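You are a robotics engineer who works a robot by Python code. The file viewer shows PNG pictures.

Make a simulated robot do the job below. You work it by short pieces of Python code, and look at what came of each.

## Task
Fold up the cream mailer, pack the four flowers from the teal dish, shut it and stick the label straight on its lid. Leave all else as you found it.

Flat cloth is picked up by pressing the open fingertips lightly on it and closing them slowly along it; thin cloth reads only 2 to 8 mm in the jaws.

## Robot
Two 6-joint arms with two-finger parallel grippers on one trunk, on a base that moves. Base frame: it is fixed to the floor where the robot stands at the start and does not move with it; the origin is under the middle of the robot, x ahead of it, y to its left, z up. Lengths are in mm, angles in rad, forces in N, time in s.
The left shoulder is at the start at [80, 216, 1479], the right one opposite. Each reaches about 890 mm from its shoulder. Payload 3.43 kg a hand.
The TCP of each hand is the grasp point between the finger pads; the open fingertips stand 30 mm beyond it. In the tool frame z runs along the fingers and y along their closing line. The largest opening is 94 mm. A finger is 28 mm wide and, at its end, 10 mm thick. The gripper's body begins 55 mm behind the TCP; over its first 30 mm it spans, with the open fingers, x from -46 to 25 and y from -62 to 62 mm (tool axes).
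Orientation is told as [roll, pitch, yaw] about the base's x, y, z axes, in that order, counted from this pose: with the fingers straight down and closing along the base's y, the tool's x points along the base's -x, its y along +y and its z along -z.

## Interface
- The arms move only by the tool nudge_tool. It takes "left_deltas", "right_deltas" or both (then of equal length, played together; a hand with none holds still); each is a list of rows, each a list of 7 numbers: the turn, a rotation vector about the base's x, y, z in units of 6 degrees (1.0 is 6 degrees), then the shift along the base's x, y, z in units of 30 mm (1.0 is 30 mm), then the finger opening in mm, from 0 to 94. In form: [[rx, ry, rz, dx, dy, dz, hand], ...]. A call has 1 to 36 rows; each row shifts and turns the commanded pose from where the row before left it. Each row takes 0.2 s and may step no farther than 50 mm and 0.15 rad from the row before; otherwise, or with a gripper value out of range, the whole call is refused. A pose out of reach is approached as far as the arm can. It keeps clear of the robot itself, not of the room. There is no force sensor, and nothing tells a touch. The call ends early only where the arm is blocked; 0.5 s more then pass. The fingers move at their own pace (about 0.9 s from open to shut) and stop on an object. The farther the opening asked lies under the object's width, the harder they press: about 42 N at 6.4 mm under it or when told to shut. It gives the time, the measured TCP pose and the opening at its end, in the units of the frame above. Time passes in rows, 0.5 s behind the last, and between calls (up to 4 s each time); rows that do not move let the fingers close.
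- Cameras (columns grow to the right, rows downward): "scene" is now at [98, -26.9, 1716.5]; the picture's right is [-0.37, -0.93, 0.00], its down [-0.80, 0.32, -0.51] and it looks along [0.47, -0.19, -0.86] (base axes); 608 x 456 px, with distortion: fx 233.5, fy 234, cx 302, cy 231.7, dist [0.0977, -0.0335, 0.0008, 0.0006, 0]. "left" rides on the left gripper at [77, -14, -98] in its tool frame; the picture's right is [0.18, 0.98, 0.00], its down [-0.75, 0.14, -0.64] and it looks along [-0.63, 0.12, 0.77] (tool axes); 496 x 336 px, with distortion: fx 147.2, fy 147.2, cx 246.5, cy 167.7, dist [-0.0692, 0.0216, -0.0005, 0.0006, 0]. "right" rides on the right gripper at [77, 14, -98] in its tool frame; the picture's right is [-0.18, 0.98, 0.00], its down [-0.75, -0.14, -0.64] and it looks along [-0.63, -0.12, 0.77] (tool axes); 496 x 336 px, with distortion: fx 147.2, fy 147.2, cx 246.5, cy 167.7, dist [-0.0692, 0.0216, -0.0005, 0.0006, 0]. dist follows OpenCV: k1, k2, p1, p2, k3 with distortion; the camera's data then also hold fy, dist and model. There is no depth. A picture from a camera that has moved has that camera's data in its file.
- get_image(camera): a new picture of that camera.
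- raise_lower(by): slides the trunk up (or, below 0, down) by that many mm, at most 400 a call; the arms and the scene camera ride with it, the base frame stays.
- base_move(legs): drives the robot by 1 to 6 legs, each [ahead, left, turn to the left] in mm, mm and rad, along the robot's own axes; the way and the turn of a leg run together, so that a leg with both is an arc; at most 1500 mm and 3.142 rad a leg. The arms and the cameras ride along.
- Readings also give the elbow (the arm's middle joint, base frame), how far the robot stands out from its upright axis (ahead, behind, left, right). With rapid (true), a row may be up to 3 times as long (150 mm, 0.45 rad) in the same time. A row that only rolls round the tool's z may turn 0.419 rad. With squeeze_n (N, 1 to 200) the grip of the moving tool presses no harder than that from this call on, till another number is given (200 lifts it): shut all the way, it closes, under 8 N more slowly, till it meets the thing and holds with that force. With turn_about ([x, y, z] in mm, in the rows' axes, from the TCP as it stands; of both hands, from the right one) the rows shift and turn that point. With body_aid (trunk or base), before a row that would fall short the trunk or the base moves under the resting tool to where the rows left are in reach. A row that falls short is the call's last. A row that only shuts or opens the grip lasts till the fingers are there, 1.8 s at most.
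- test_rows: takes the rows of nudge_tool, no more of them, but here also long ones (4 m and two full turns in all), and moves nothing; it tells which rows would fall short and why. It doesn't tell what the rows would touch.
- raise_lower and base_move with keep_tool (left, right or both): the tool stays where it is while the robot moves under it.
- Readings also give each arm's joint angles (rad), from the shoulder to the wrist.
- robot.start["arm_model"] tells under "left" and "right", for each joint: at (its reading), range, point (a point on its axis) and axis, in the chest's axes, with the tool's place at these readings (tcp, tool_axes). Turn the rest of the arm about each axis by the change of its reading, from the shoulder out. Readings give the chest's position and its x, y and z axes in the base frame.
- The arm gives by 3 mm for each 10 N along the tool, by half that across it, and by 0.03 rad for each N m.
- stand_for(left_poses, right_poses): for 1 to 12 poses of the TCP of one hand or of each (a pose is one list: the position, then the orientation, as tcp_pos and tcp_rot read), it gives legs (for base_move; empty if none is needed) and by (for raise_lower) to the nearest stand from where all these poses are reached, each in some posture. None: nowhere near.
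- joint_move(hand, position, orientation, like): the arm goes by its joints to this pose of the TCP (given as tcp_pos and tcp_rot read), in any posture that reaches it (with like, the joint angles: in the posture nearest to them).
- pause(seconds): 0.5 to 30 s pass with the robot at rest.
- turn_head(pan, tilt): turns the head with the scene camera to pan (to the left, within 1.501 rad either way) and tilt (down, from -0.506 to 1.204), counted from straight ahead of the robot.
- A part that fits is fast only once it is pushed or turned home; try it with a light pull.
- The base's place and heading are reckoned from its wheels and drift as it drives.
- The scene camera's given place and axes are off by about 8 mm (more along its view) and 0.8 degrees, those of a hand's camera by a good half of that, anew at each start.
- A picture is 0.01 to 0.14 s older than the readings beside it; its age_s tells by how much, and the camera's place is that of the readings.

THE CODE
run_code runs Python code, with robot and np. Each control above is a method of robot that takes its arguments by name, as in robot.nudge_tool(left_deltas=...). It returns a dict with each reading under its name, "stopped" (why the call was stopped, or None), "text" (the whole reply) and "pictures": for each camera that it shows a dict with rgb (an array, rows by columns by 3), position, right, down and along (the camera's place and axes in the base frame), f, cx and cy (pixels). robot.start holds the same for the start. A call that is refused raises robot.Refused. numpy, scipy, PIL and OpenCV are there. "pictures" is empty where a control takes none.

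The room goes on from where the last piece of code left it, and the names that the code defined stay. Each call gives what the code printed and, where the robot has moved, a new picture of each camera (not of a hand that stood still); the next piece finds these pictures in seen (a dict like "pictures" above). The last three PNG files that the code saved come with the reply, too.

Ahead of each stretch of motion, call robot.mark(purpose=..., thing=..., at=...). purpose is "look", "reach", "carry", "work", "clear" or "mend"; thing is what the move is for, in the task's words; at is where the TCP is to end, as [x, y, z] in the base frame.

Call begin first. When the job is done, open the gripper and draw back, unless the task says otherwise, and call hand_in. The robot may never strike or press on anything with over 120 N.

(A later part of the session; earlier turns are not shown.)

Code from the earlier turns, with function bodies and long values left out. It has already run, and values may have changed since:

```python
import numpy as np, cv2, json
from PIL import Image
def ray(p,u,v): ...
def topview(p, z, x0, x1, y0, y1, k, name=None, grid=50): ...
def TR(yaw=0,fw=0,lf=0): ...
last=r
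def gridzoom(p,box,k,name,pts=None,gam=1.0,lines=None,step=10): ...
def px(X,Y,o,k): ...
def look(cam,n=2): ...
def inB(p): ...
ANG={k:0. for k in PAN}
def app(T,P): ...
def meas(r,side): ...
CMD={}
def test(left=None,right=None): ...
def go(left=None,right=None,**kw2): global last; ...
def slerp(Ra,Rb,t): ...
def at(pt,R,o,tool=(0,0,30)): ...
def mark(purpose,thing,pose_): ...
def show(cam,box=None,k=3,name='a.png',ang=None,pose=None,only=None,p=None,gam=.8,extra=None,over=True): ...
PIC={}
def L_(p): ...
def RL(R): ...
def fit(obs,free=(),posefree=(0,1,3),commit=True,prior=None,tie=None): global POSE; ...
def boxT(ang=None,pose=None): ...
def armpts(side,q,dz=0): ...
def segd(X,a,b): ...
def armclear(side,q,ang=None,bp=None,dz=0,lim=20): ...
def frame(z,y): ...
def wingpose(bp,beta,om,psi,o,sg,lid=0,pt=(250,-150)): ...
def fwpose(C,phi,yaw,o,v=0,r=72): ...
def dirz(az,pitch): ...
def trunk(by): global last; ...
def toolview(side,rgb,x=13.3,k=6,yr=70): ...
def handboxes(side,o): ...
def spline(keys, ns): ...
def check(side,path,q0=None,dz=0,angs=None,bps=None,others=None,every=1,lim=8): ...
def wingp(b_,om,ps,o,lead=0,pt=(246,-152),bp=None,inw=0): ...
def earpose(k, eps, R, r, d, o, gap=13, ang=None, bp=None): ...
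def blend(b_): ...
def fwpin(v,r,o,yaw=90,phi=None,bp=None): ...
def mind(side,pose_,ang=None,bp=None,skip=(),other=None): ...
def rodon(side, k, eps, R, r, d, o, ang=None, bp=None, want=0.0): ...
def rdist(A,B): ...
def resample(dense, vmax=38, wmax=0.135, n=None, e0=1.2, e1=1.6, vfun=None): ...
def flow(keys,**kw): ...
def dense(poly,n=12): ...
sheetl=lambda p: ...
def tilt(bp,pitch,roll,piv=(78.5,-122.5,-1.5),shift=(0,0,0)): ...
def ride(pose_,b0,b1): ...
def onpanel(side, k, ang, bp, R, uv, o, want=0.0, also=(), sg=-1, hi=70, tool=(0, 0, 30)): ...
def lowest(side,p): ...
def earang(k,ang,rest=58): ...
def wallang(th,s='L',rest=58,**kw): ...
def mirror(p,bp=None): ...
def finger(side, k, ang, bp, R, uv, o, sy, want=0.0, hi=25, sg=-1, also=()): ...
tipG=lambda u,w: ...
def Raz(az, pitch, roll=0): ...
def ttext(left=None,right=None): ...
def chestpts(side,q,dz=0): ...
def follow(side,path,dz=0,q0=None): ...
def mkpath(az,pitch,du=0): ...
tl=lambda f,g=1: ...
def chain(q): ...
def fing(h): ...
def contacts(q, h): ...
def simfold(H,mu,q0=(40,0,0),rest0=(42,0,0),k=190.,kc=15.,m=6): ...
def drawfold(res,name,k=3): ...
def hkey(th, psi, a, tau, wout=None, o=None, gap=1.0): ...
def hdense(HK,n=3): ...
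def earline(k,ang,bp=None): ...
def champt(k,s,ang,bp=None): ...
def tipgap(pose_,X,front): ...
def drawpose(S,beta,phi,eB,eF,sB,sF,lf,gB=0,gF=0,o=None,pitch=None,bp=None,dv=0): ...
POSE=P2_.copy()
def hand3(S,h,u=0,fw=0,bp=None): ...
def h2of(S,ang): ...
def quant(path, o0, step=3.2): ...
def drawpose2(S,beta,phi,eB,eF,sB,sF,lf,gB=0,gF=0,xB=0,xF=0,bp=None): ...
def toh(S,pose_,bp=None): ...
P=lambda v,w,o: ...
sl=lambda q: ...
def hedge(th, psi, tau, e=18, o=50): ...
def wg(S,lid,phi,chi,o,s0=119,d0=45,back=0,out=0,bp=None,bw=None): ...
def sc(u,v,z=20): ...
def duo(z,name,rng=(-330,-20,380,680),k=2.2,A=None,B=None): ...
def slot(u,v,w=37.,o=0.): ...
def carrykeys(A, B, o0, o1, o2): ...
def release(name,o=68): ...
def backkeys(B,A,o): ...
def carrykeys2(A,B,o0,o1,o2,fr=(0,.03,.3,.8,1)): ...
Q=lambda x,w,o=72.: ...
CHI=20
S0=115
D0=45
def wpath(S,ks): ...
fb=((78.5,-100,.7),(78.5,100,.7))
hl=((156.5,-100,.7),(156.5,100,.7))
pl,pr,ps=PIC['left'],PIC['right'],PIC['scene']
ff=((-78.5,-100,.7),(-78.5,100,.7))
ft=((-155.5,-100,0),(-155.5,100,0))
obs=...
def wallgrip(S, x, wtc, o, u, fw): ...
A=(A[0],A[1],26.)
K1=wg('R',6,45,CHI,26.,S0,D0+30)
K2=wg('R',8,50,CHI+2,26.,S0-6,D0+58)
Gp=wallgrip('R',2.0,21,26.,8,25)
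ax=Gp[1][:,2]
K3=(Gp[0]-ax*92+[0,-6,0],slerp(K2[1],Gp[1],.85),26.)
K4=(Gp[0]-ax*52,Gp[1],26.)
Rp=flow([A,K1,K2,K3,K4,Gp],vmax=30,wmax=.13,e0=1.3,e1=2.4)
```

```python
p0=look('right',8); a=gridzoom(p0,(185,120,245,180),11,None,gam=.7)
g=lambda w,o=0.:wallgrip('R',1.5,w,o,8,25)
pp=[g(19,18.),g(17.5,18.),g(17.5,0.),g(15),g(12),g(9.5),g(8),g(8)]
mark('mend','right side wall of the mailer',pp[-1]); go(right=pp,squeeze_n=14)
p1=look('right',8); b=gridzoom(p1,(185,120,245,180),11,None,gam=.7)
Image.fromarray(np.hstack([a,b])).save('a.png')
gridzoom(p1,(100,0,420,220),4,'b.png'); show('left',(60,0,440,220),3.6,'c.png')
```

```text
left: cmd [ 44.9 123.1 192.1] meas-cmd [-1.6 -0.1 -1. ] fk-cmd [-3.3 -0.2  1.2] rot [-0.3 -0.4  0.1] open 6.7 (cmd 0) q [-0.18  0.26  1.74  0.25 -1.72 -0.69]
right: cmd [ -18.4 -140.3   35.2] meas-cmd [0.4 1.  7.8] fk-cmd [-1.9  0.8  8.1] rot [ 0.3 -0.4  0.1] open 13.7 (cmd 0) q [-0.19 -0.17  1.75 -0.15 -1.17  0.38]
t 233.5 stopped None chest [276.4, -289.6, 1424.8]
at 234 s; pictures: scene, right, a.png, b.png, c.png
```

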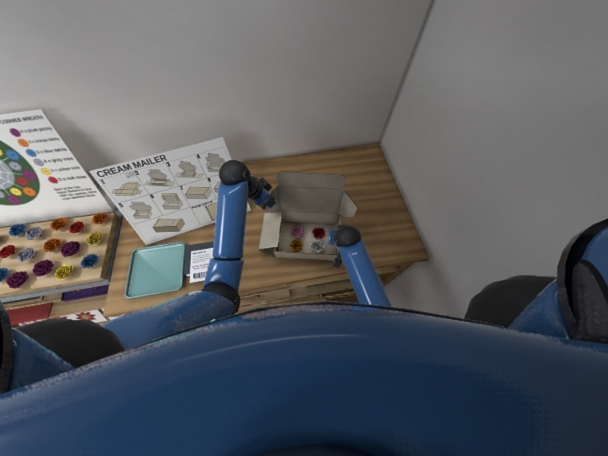

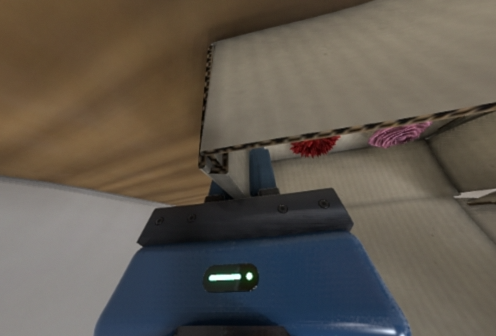

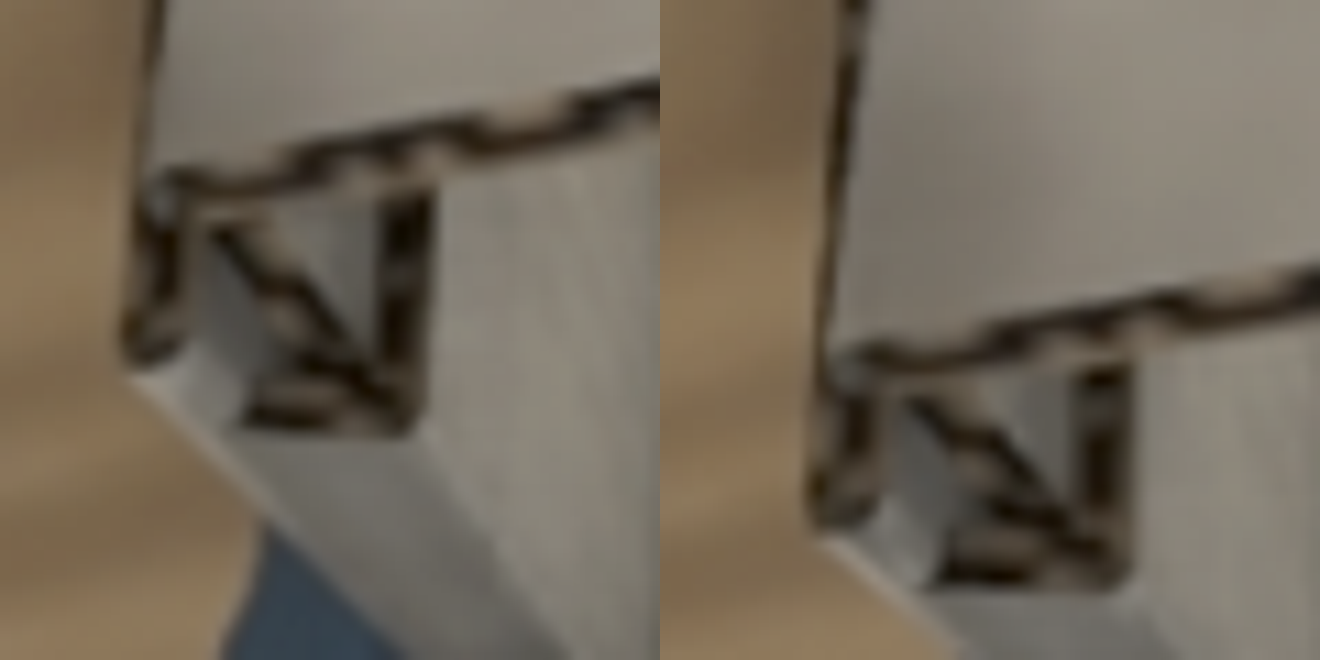

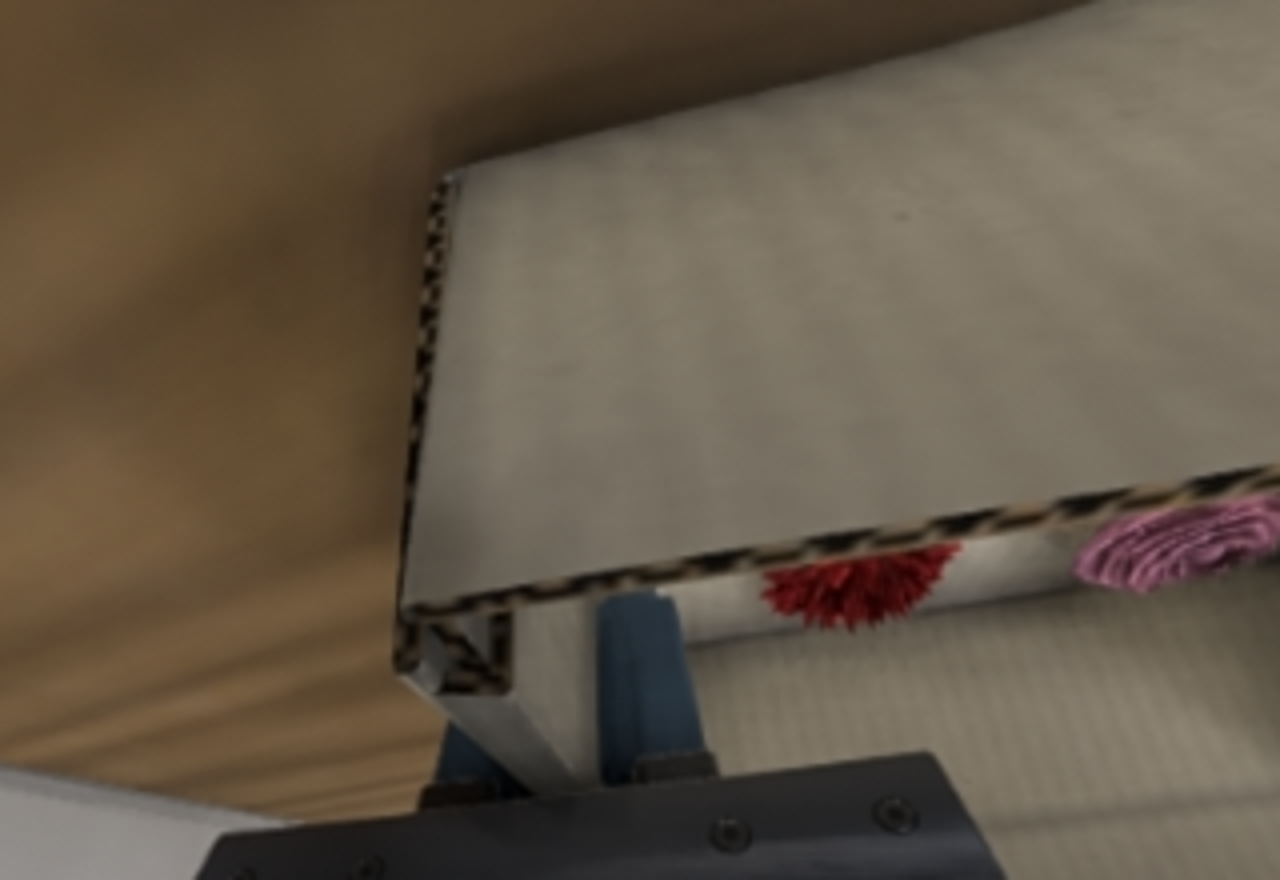

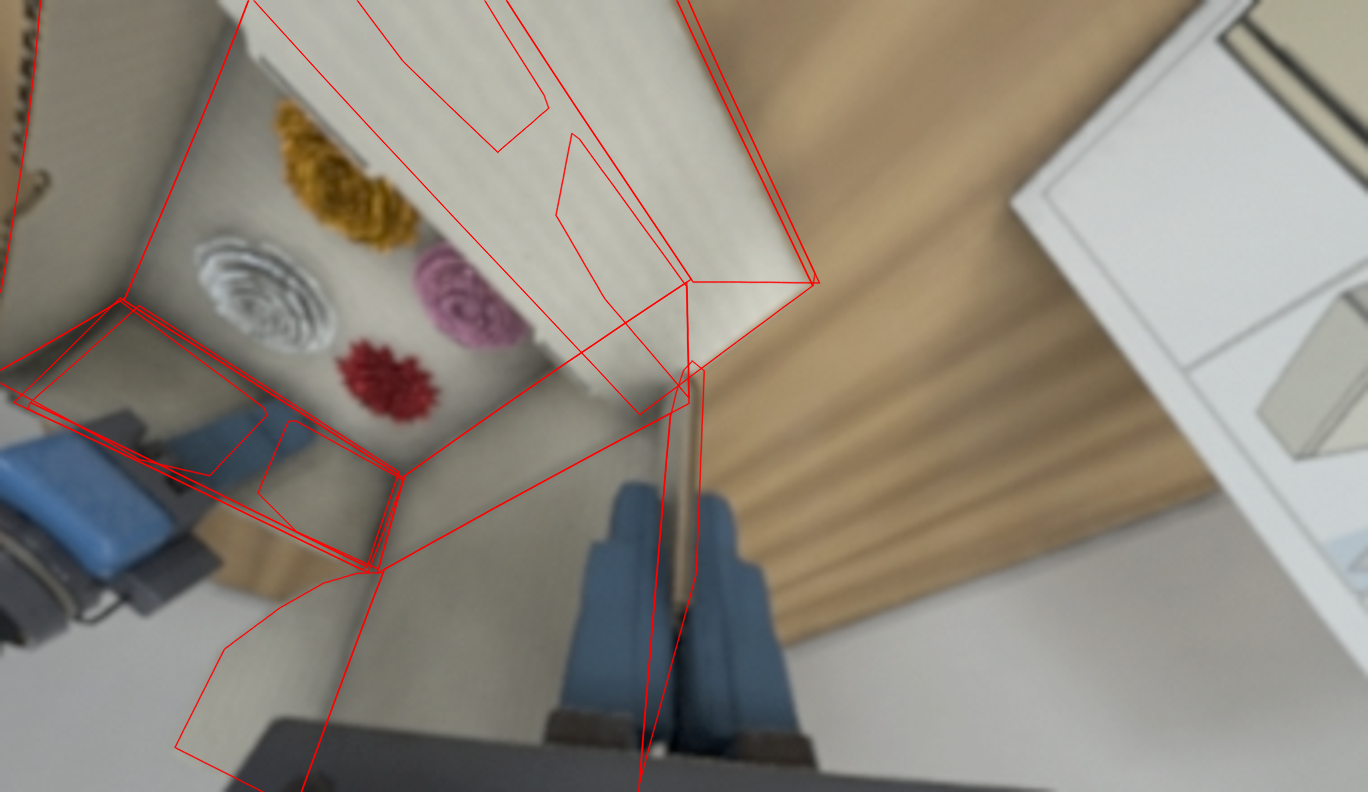

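```python
def onbox(p,uv,axis,val,pose=None):
    q=inB(p); T=np.linalg.inv(boxT({},pose)['floor']); o=app(T,q['position']); d=T[:3,:3]@ray(q,*uv)
    return o+d*(val-o[axis])/d[axis]
for p_,L in ((p0,[(238,428),(415,435),(125,365),(437,190),(160,180),(650,85)]),(p1,[(935-660,585),(1120-660,592),(812-660,530),(1137-660,362),(850-660,348),(1315-660,268)])):
    print(inB(p_)['position'].round(1))
    for xy,uu in zip(L,(-76,-76,-80,-76,-89,-89)): print(xy,onbox(p_,px(*xy,(185,120),11),0,uu).round(1))
print(meas(last,'right'))
gridzoom(p1,(195,165,285,215),14,'a.png',gam=.6)
gridzoom(PIC['left'],(50,95,160,185),11,'b.png',gam=.6)
```

```text
[-132.5 -119.2  105.5]
(238, 428) [ -76.  -123.2   78.9]
(415, 435) [ -76.  -117.2   80.2]
(125, 365) [ -80.  -125.2   78.5]
(437, 190) [ -76.  -116.4   70.8]
(160, 180) [ -89.  -119.6   79.4]
(650, 85) [ -89.  -107.    79.2]
[-132.  -120.    98.8]
(275, 585) [ -76.  -122.    78.5]
(460, 592) [ -76.  -116.2   79.6]
(152, 530) [ -80.  -124.1   78.1]
(477, 362) [ -76.  -115.4   71.8]
(190, 348) [ -89.  -118.7   78.4]
(655, 268) [ -89.  -107.8   78.4]
(array([ -18.03668334, -139.26710009,   42.96865486]), array([[-0.90279559,  0.02071928,  0.42957052],
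       [ 0.02103752,  0.99977065, -0.00400853],
       [-0.42955505,  0.00541821, -0.90302442]]))
at 234 s; pictures: a.png, b.png
```

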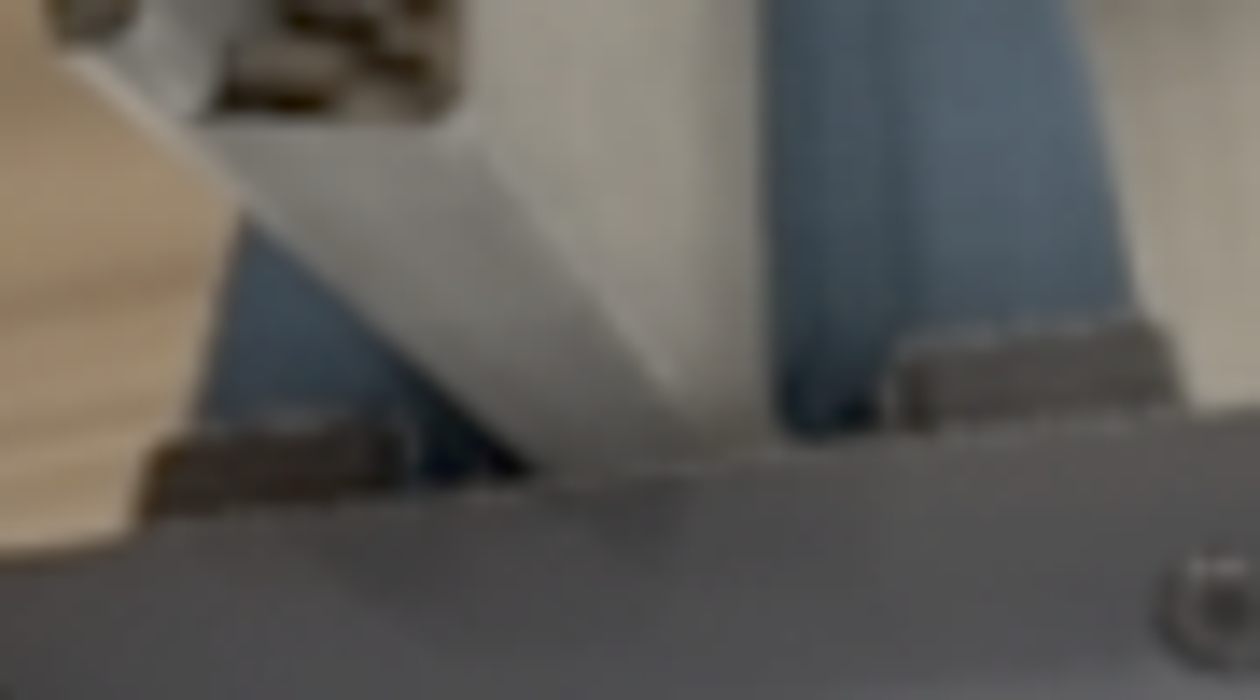

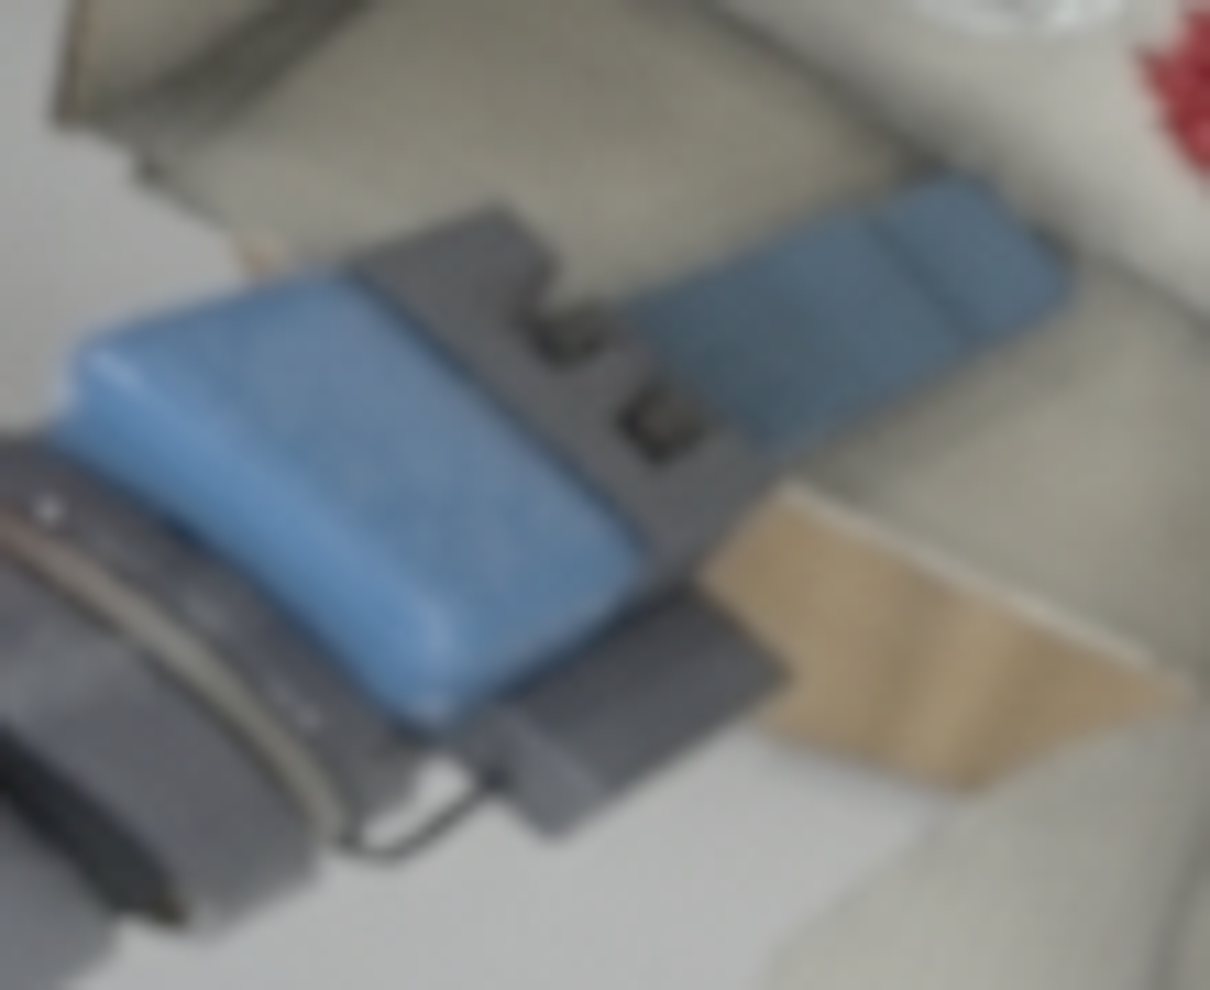

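```python
pp=[g(11,0.),g(11,18.),g(9,18.),g(7,18.),g(7,18.)]
mark('mend','right side wall of the mailer',pp[-1]); go(right=pp)
p2=look('right',8); a=gridzoom(p2,(185,135,245,195),11,None,gam=.7); b=gridzoom(p1,(185,135,245,195),11,None,gam=.7)
Image.fromarray(np.hstack([b,a])).save('a.png')
gridzoom(p2,(100,0,420,220),4,'b.png'); print(meas(last,'right')[0])
```

```text
left: cmd [ 44.9 123.1 192.1] meas-cmd [-1.5 -0.1 -0.6] fk-cmd [-2.9  0.7  1.6] rot [-0.3 -0.4  0.3] open 6.7 (cmd 0) q [-0.18  0.26  1.74  0.24 -1.72 -0.69]
right: cmd [ -18.4 -140.3   34.2] meas-cmd [0.1 0.1 4.9] fk-cmd [-1.3  0.3  7. ] rot [-0.2  0.4  0.1] open 17.7 (cmd 18) q [-0.19 -0.16  1.74 -0.16 -1.18  0.38]
t 235.0 stopped None chest [276.6, -289.5, 1424.8]
[ -18.32922194 -140.12408385   39.06865486]
at 235 s; pictures: scene, right, a.png, b.png
```

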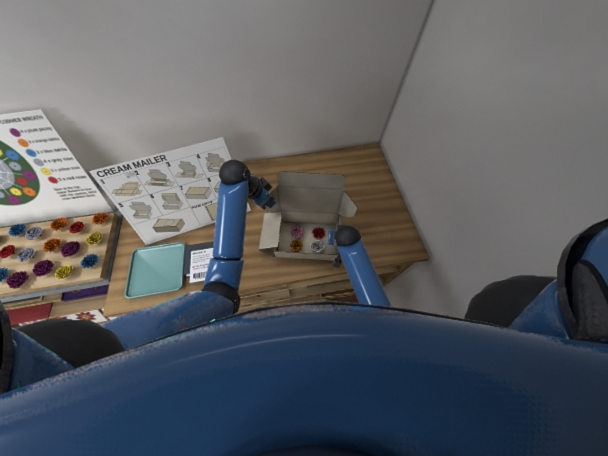

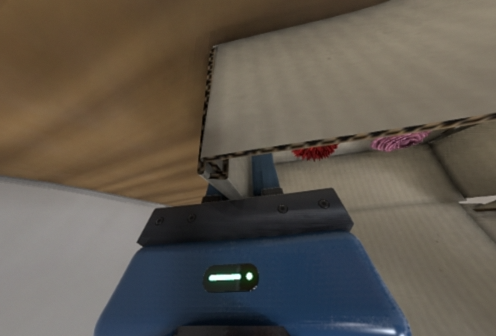

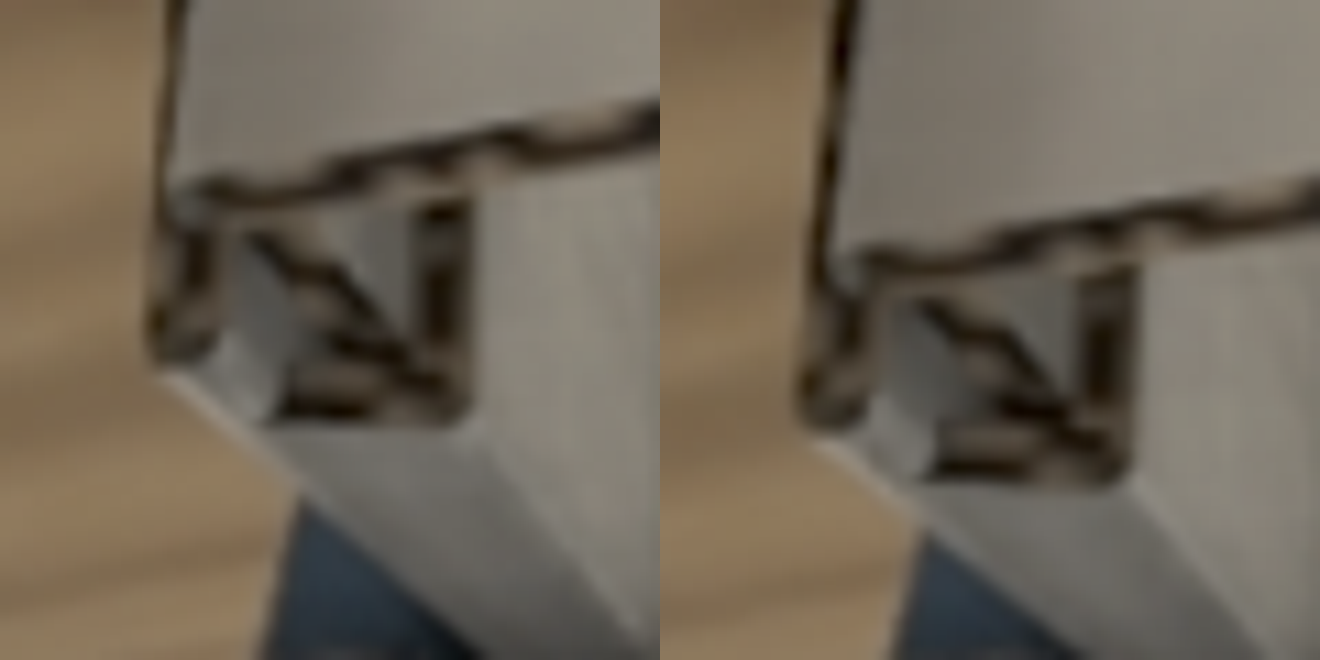

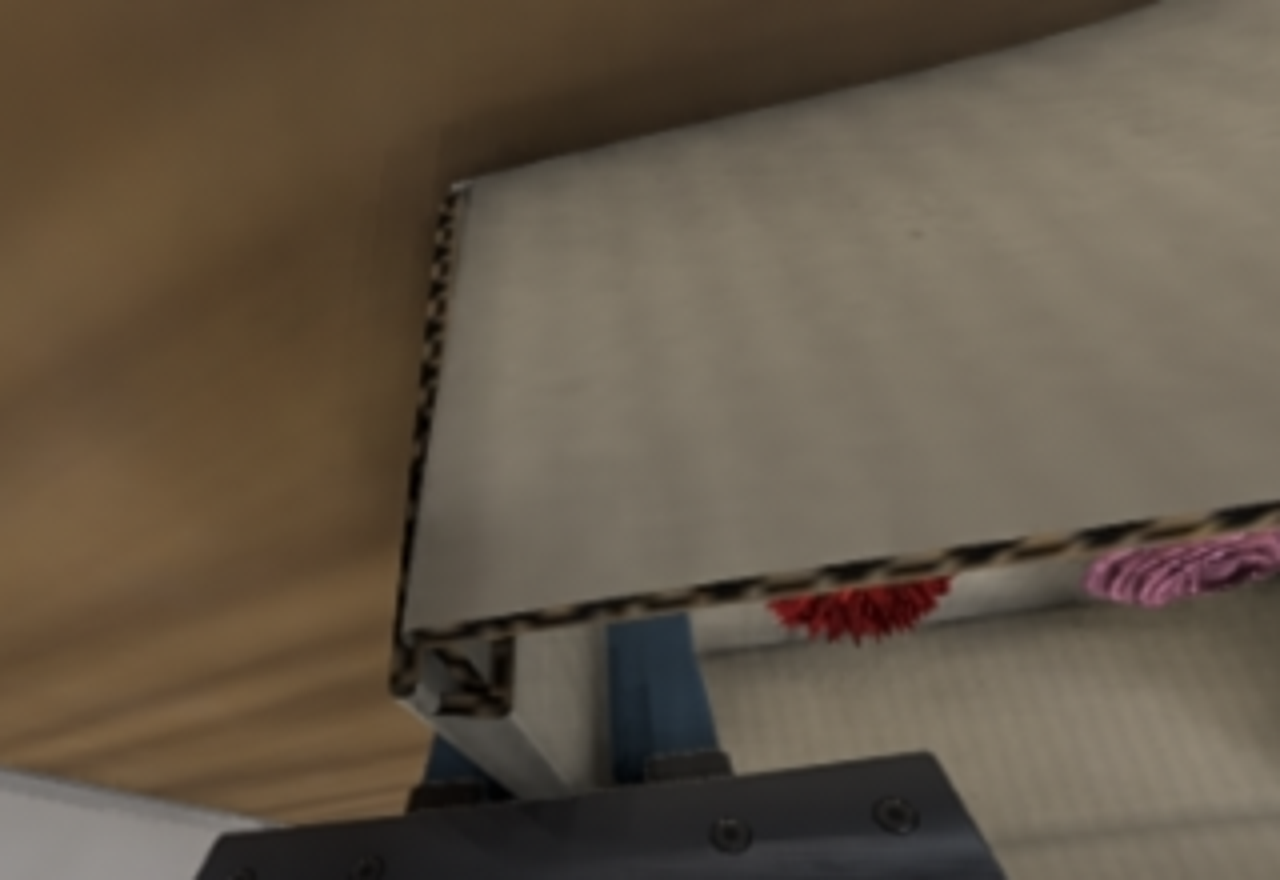

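```python
pp=[g(4,18.),g(1.5,18.),g(1.5,0.),g(1.5,0.)]
mark('mend','right side wall of the mailer',pp[-1]); go(right=pp,squeeze_n=20)
p3=look('right',8); a=gridzoom(p3,(185,135,245,195),11,None,gam=.7); b=gridzoom(p2,(185,135,245,195),11,None,gam=.7)
Image.fromarray(np.hstack([b,a])).save('a.png'); print(meas(last,'right')[0])
pl=look('left',8); gridzoom(pl,(55,70,185,170),10,'b.png',gam=.7)
```

```text
left: cmd [ 44.9 123.1 192.1] meas-cmd [-2.4  0.1 -0.2] fk-cmd [-4.1  0.1  1.7] rot [-0.3 -0.4  0.3] open 6.7 (cmd 0) q [-0.18  0.26  1.75  0.25 -1.72 -0.69]
right: cmd [ -18.4 -140.3   28.7] meas-cmd [ 0.2 -0.1 11.1] fk-cmd [-1.3  1.  10.8] rot [0.3 0.7 0.3] open 13.4 (cmd 0) q [-0.19 -0.16  1.73 -0.14 -1.18  0.37]
t 236.5 stopped None chest [275.9, -289.9, 1424.7]
[ -18.27490895 -140.3409942    39.76865486]
at 237 s; pictures: scene, right, a.png, b.png
```

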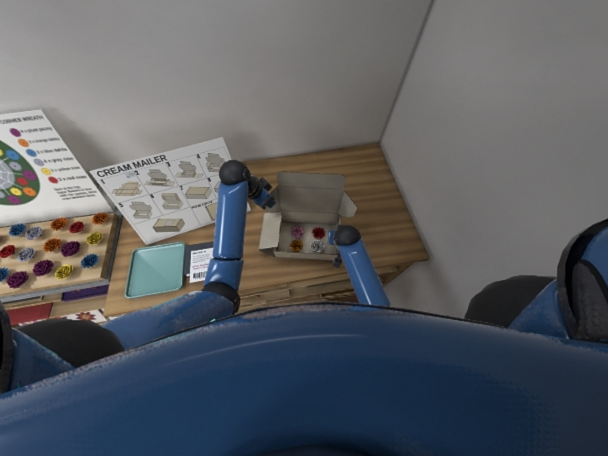

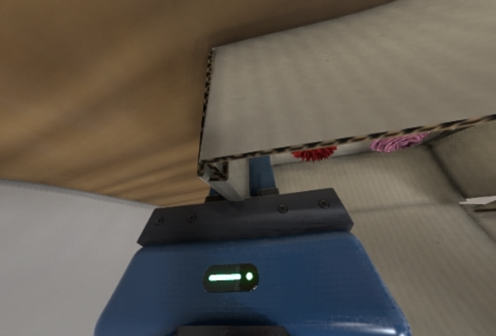

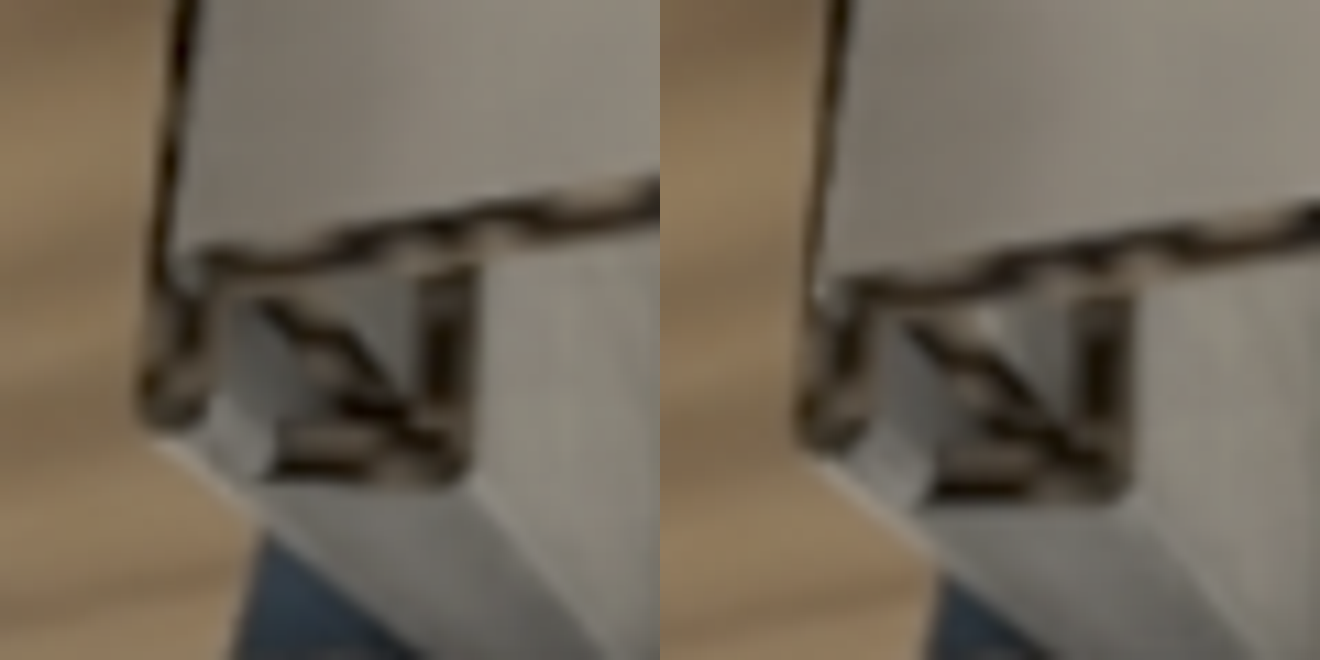

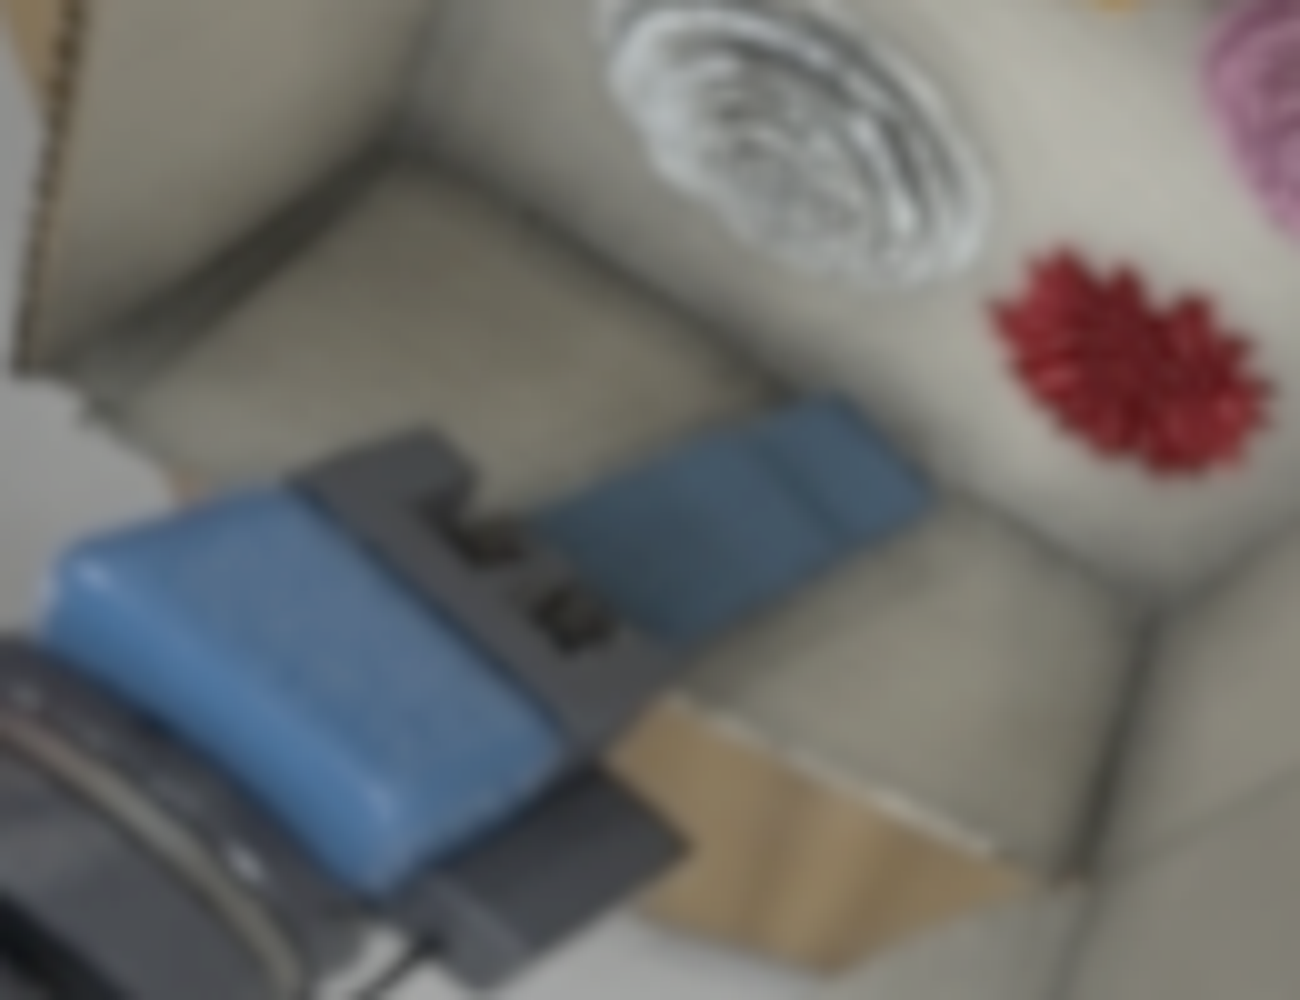

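```python
def boxview(p,z,name=None,rng=(-100,100,-130,150),k=4.5,pose=None,grid=20):
    q=dict(inB(p)); T=np.linalg.inv(boxT({},pose)['floor']); q['position']=app(T,q['position'])
    for k_ in ('right','down','along'): q[k_]=T[:3,:3]@q[k_]
    return topview(q,z,*rng,k,name,grid)
pl=look('left',8); PLw=pl; ps=look('scene',10)
a=boxview(pl,13,rng=(-85,85,-85,135),k=4); b=boxview(pr,13,rng=(-85,85,-85,135),k=4); c=boxview(ps,13,rng=(-85,85,-85,135),k=4)
Image.fromarray(np.hstack([b,c])).save('a.png')
planeT=boxT()['IL']
gridzoom(pl,(110,0,300,130),7,'b.png',gam=.8)
Image.fromarray(a).save('c.png')
```

```text
at 237 s; pictures: a.png, b.png, c.png
```

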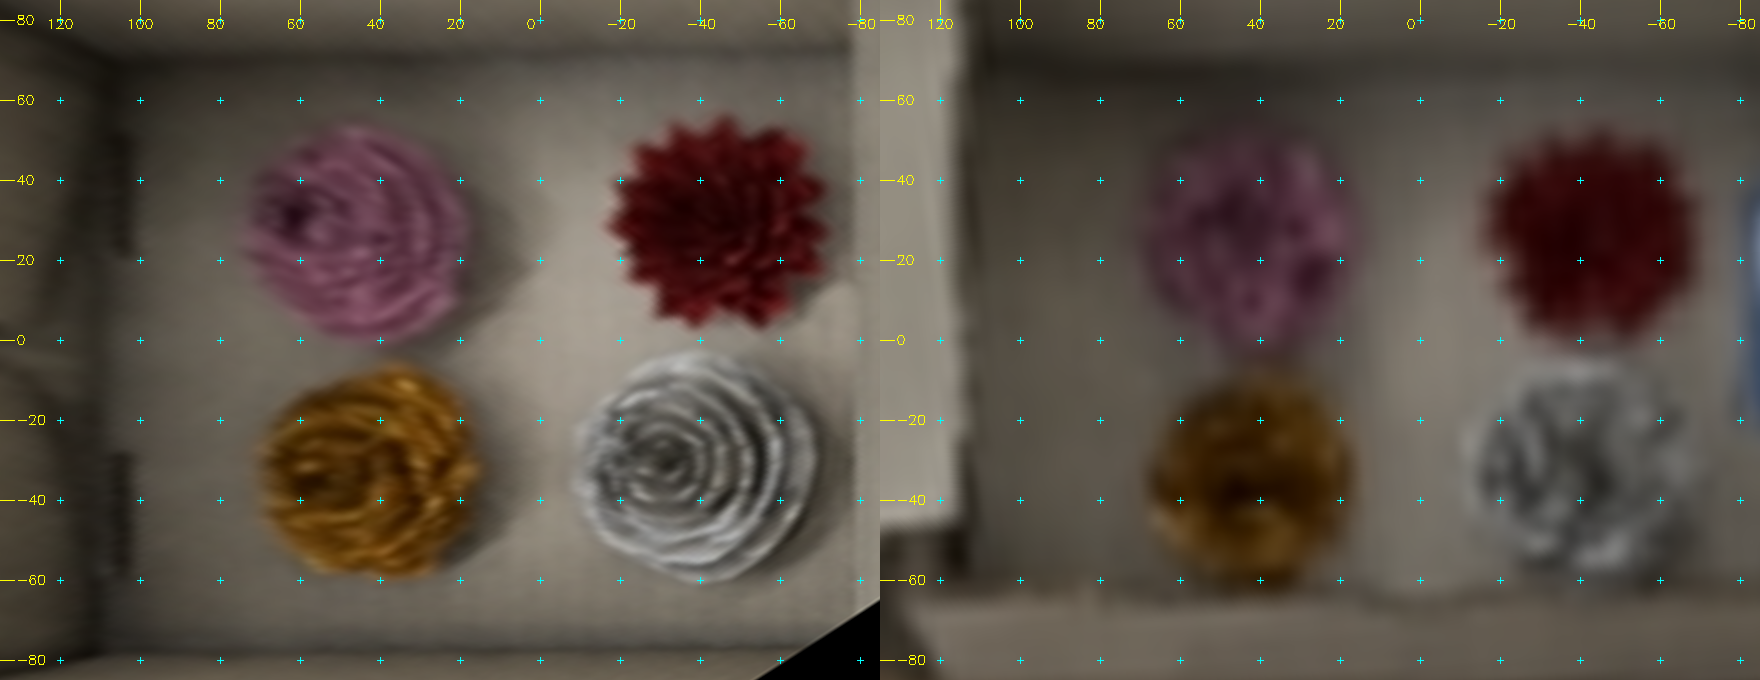

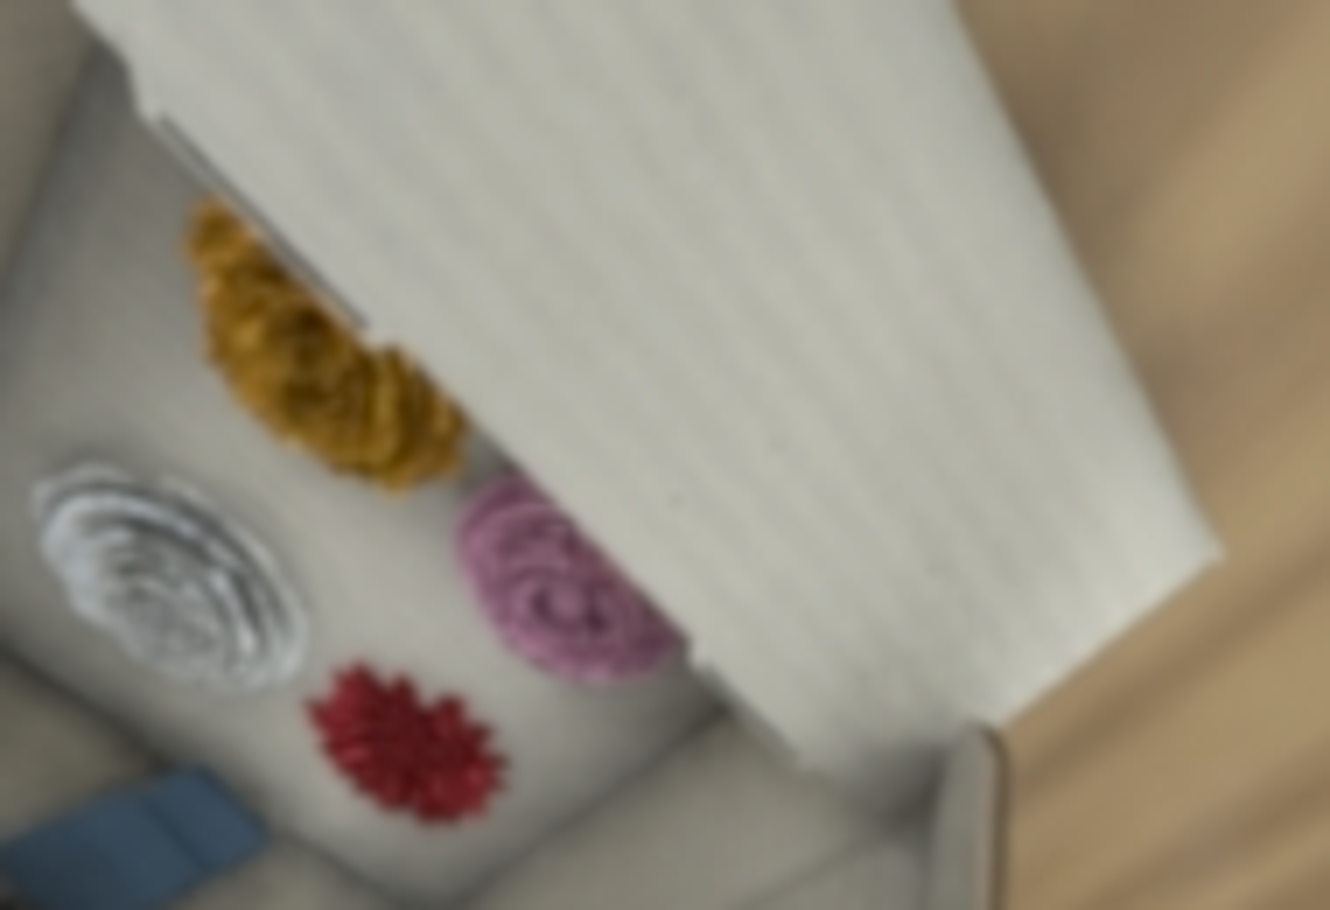

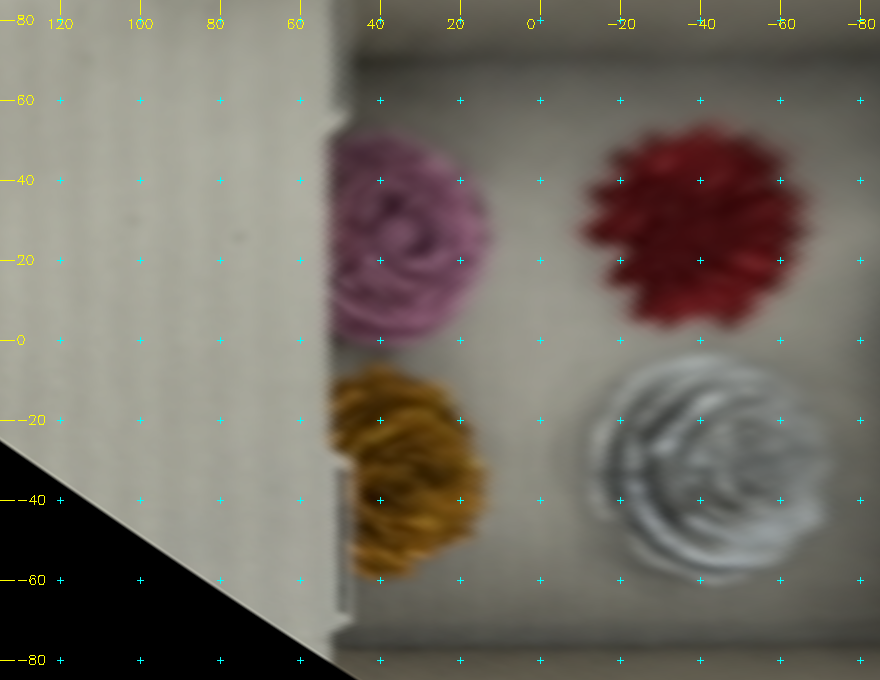

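```python
POSE[0]=-12.5
FWL=15; UL=-2
def hand3b(h,bk=3.):
    p=hand3('L',h,UL,FWL); return (p[0]-bk*p[1][:,2],p[1],p[2])
KS=[(45,107,46,49,5),(52,103,46,47,0.5),(62,98,46,44,0),(76,92,46,39,0),(88,90,46,34,1),(89,104,46,27,2),(88,120,47,19,3)]
HK=[hkey(a,b,c,d,gap=e) for a,b,c,d,e in KS]; print(np.round(HK,1))
AK=np.array([(45,116),(52,111),(62,106),(76,100),(88,91),(89,104),(88,120)],float)
ang=lambda a,b:dict(OL=a,SL=b/2,IL=b/2,lid=12,WL=42,WR=44)
A=tuple(CMD['left']); A=(A[0],A[1],26.)
K1=wg('L',6,45,CHI,26.,S0,D0+30); K2=wg('L',8,48,CHI+4,34.,S0-8,D0+60)
G=hand3b(HK[0]); ax=G[1][:,2]; print(G[0])
K3=(G[0]-ax*42+[0,4,26],slerp(K2[1],G[1],.8),58.); K4=(G[0]-ax*22+[0,0,4],G[1],G[2]+4)
Lp=quant(flow([A,K1,K2,K3,K4,G],vmax=30,wmax=.135,e0=1.3,e1=1.6),26)
q=check('left',Lp,angs=ang(45,116),others=CMD['right'],lim=14)
Hd=hdense(HK,2); Ad=hdense(AK,2)
check('left',[hand3b(h) for h in Hd],q0=q,angs=[ang(*a) for a in Ad],lim=14)
```

```text
[[-14.8  84.8  49.   55.6]
 [ -5.9  88.9  47.   52.3]
 [  8.1  92.5  44.   53.7]
 [ 29.1  92.7  39.   57. ]
 [ 47.6  86.3  34.   62. ]
 [ 48.7  73.7  27.   59. ]
 [ 44.7  61.2  19.   53.2]]
[-18.95087708 161.55666429  83.93376822]
l 0 [ 37. 130. 193.] o26 q [-0.16  0.25  1.77  0.25 -1.74 -0.71]  dq0.02 WL:f-b=-0
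l 1 [ 16. 147. 190.] o26 q [-0.12  0.18  1.85  0.26 -1.74 -0.74]  dq0.08 WL:f-b=5
l 2 [ -6. 161. 181.] o33 q [-0.07  0.07  1.94  0.3  -1.65 -0.75]  dq0.11 
l 3 [-25. 176. 171.] o38 q [ 0.01 -0.01  1.97  0.39 -1.59 -0.74]  dq0.08 
l 4 [-32. 185. 166.] o42 q [ 0.07 -0.02  1.95  0.47 -1.6  -0.69]  dq0.08 
l 5 [-35. 192. 162.] o46 q [ 0.12 -0.    1.92  0.53 -1.63 -0.63]  dq0.07 
l 6 [-35. 196. 158.] o46 q [ 0.15  0.02  1.87  0.59 -1.67 -0.56]  dq0.07 
l 7 [-34. 198. 154.] o51 q [ 0.18  0.05  1.81  0.65 -1.7  -0.48]  dq0.07 
l 8 [-32. 199. 148.] o51 q [ 0.2   0.07  1.74  0.7  -1.71 -0.41]  dq0.07 
l 9 [-30. 197. 140.] o51 q [ 0.22  0.09  1.67  0.76 -1.71 -0.34]  dq0.07 
l 10 [-28. 193. 129.] o51 q [ 0.23  0.1   1.6   0.82 -1.69 -0.28]  dq0.08 
l 11 [-26. 183. 109.] o59 q [ 0.23  0.1   1.5   0.88 -1.62 -0.24]  dq0.09 
l 12 [-21. 167.  90.] o59 q [ 0.19  0.11  1.43  0.89 -1.55 -0.25]  dq0.07 OL:f+=9 SL:f+=9
l 13 [-19. 162.  84.] o56 q [ 0.17  0.11  1.41  0.89 -1.53 -0.25]  dq0.03 OL:f+=7 SL:f+=8 IL:f-=7
l 0 [-19. 162.  84.] o56 q [ 0.17  0.11  1.41  0.89 -1.53 -0.25]  dq0.00 OL:f+=7 SL:f+=8 IL:f-=7
l 1 [-19. 157.  88.] o53 q [ 0.16  0.1   1.44  0.87 -1.53 -0.23]  dq0.03 OL:f+=4 SL:f+=5 IL:f-=7
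l 2 [-19. 151.  91.] o52 q [ 0.14  0.09  1.47  0.85 -1.52 -0.2 ]  dq0.03 WL:body=14 OL:f+=2 SL:f+=5 IL:f-=6
l 3 [-19. 145.  94.] o53 q [ 0.11  0.08  1.5   0.83 -1.51 -0.18]  dq0.03 WL:body=7 OL:f+=2 SL:f+=5 IL:f-=7
l 4 [-19. 138.  96.] o54 q [ 0.08  0.07  1.53  0.8  -1.5  -0.15]  dq0.03 WL:body=5 OL:f+=2 SL:f+=6 IL:f-=6
l 5 [-20. 128.  97.] o55 q [ 0.04  0.06  1.57  0.75 -1.49 -0.11]  dq0.04 WL:body=6 OL:f+=2 SL:f+=8 IL:f-=6
l 6 [-20. 118.  99.] o57 q [-0.    0.05  1.6   0.7  -1.47 -0.07]  dq0.05 WL:body=7 OL:f+=2 SL:f+=10 IL:f-=6
l 7 [-20. 107.  98.] o60 q [-0.05  0.04  1.62  0.65 -1.45 -0.03]  dq0.05 FEL:f+=10 WL:body=9 OL:f+=2 SL:f+b=14 IL:f-=4
l 8 [-20. 100.  95.] o62 q [-0.08  0.04  1.63  0.6  -1.43 -0.  ]  dq0.05 FEL:f+=7 BEL:f+=10 WL:body=10 OL:f+=3 IL:f-=2
l 9 [-20.  99.  92.] o61 q [-0.12  0.04  1.64  0.53 -1.43  0.02]  dq0.06 FEL:f+=7 BEL:f+=10 WL:body=10 OL:f+=3 IL:f-=1
l 10 [-20.  97.  88.] o59 q [-0.15  0.04  1.65  0.46 -1.42  0.05]  dq0.07 FEL:f+=7 BEL:f+=10 WL:body=10 OL:f+=4 IL:f-=1
l 11 [-20.  95.  85.] o56 q [-0.19  0.04  1.66  0.38 -1.42  0.08]  dq0.08 FEL:f+=7 BEL:f+=10 WL:body=11 OL:f+=4 SL:f+b=14 IL:f-=1
l 12 [-20.  95.  82.] o53 q [-0.22  0.04  1.67  0.3  -1.42  0.11]  dq0.08 FEL:f+=9 BEL:f+=10 WL:body=11 OL:f+=5 SL:f+b=12 IL:f-=0
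at 237 s; pictures: none, as the robot has not moved
```

```python
UL=-12
G=hand3b(HK[0]); ax=G[1][:,2]
K3=(G[0]-ax*42+[0,4,26],slerp(K2[1],G[1],.8),58.); K4=(G[0]-ax*24+[0,0,5],G[1],60.)
Lp=[A]+quant(flow([A,K1,K2,K3,K4],vmax=30,wmax=.135,e0=1.3,e1=1.6),26)
Rp=[g(5),g(9)]
check('left',Lp[-4:],angs=ang(45,116),others=CMD['right'],lim=14)
test(Lp,Rp)
mark('mend','left side wall of the mailer',Lp[-1]); go(Lp,Rp)
ANG.update(lid=10,WL=42,WR=44)
show('scene',(235,150,415,275),7,'a.png'); show('left',(60,0,440,220),3.6,'b.png'); 
p4=look('right',6); gridzoom(p4,(180,60,496,230),4.3,'c.png')
```

```text
l 0 [-40. 198. 141.] o53 q [ 0.23  0.06  1.71  0.76 -1.73 -0.35]  dq0.51 
l 1 [-38. 193. 128.] o53 q [ 0.24  0.07  1.63  0.81 -1.7  -0.29]  dq0.08 
l 2 [-36. 183. 111.] o53 q [ 0.23  0.07  1.55  0.87 -1.64 -0.25]  dq0.08 
l 3 [-35. 179. 104.] o60 q [ 0.23  0.08  1.52  0.88 -1.62 -0.23]  dq0.03 
left_deltas 14 rows, max step 27.8 mm 0.125 rad
right_deltas 14 rows, max step 4.0 mm 0.0 rad
every row is in reach
left: cmd [-34.8 179.4 104.1] meas-cmd [-1.4  2.1 -0.6] fk-cmd [-0.3  2.2  1. ] rot [-0.1  0.1 -0.1] open 60.1 (cmd 60) q [ 0.24  0.07  1.52  0.88 -1.62 -0.23]
right: cmd [ -19.9 -140.3   36.2] meas-cmd [ 1.6 -0.5  2.1] fk-cmd [1.9 0.2 2.2] rot [ 0.1  0.8 -0.2] open 13.3 (cmd 0) q [-0.19 -0.16  1.74 -0.15 -1.18  0.38]
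t 239.9 stopped None chest [280.6, -288.3, 1424.1]
at 240 s; pictures: scene, left, a.png, b.png, c.png
```

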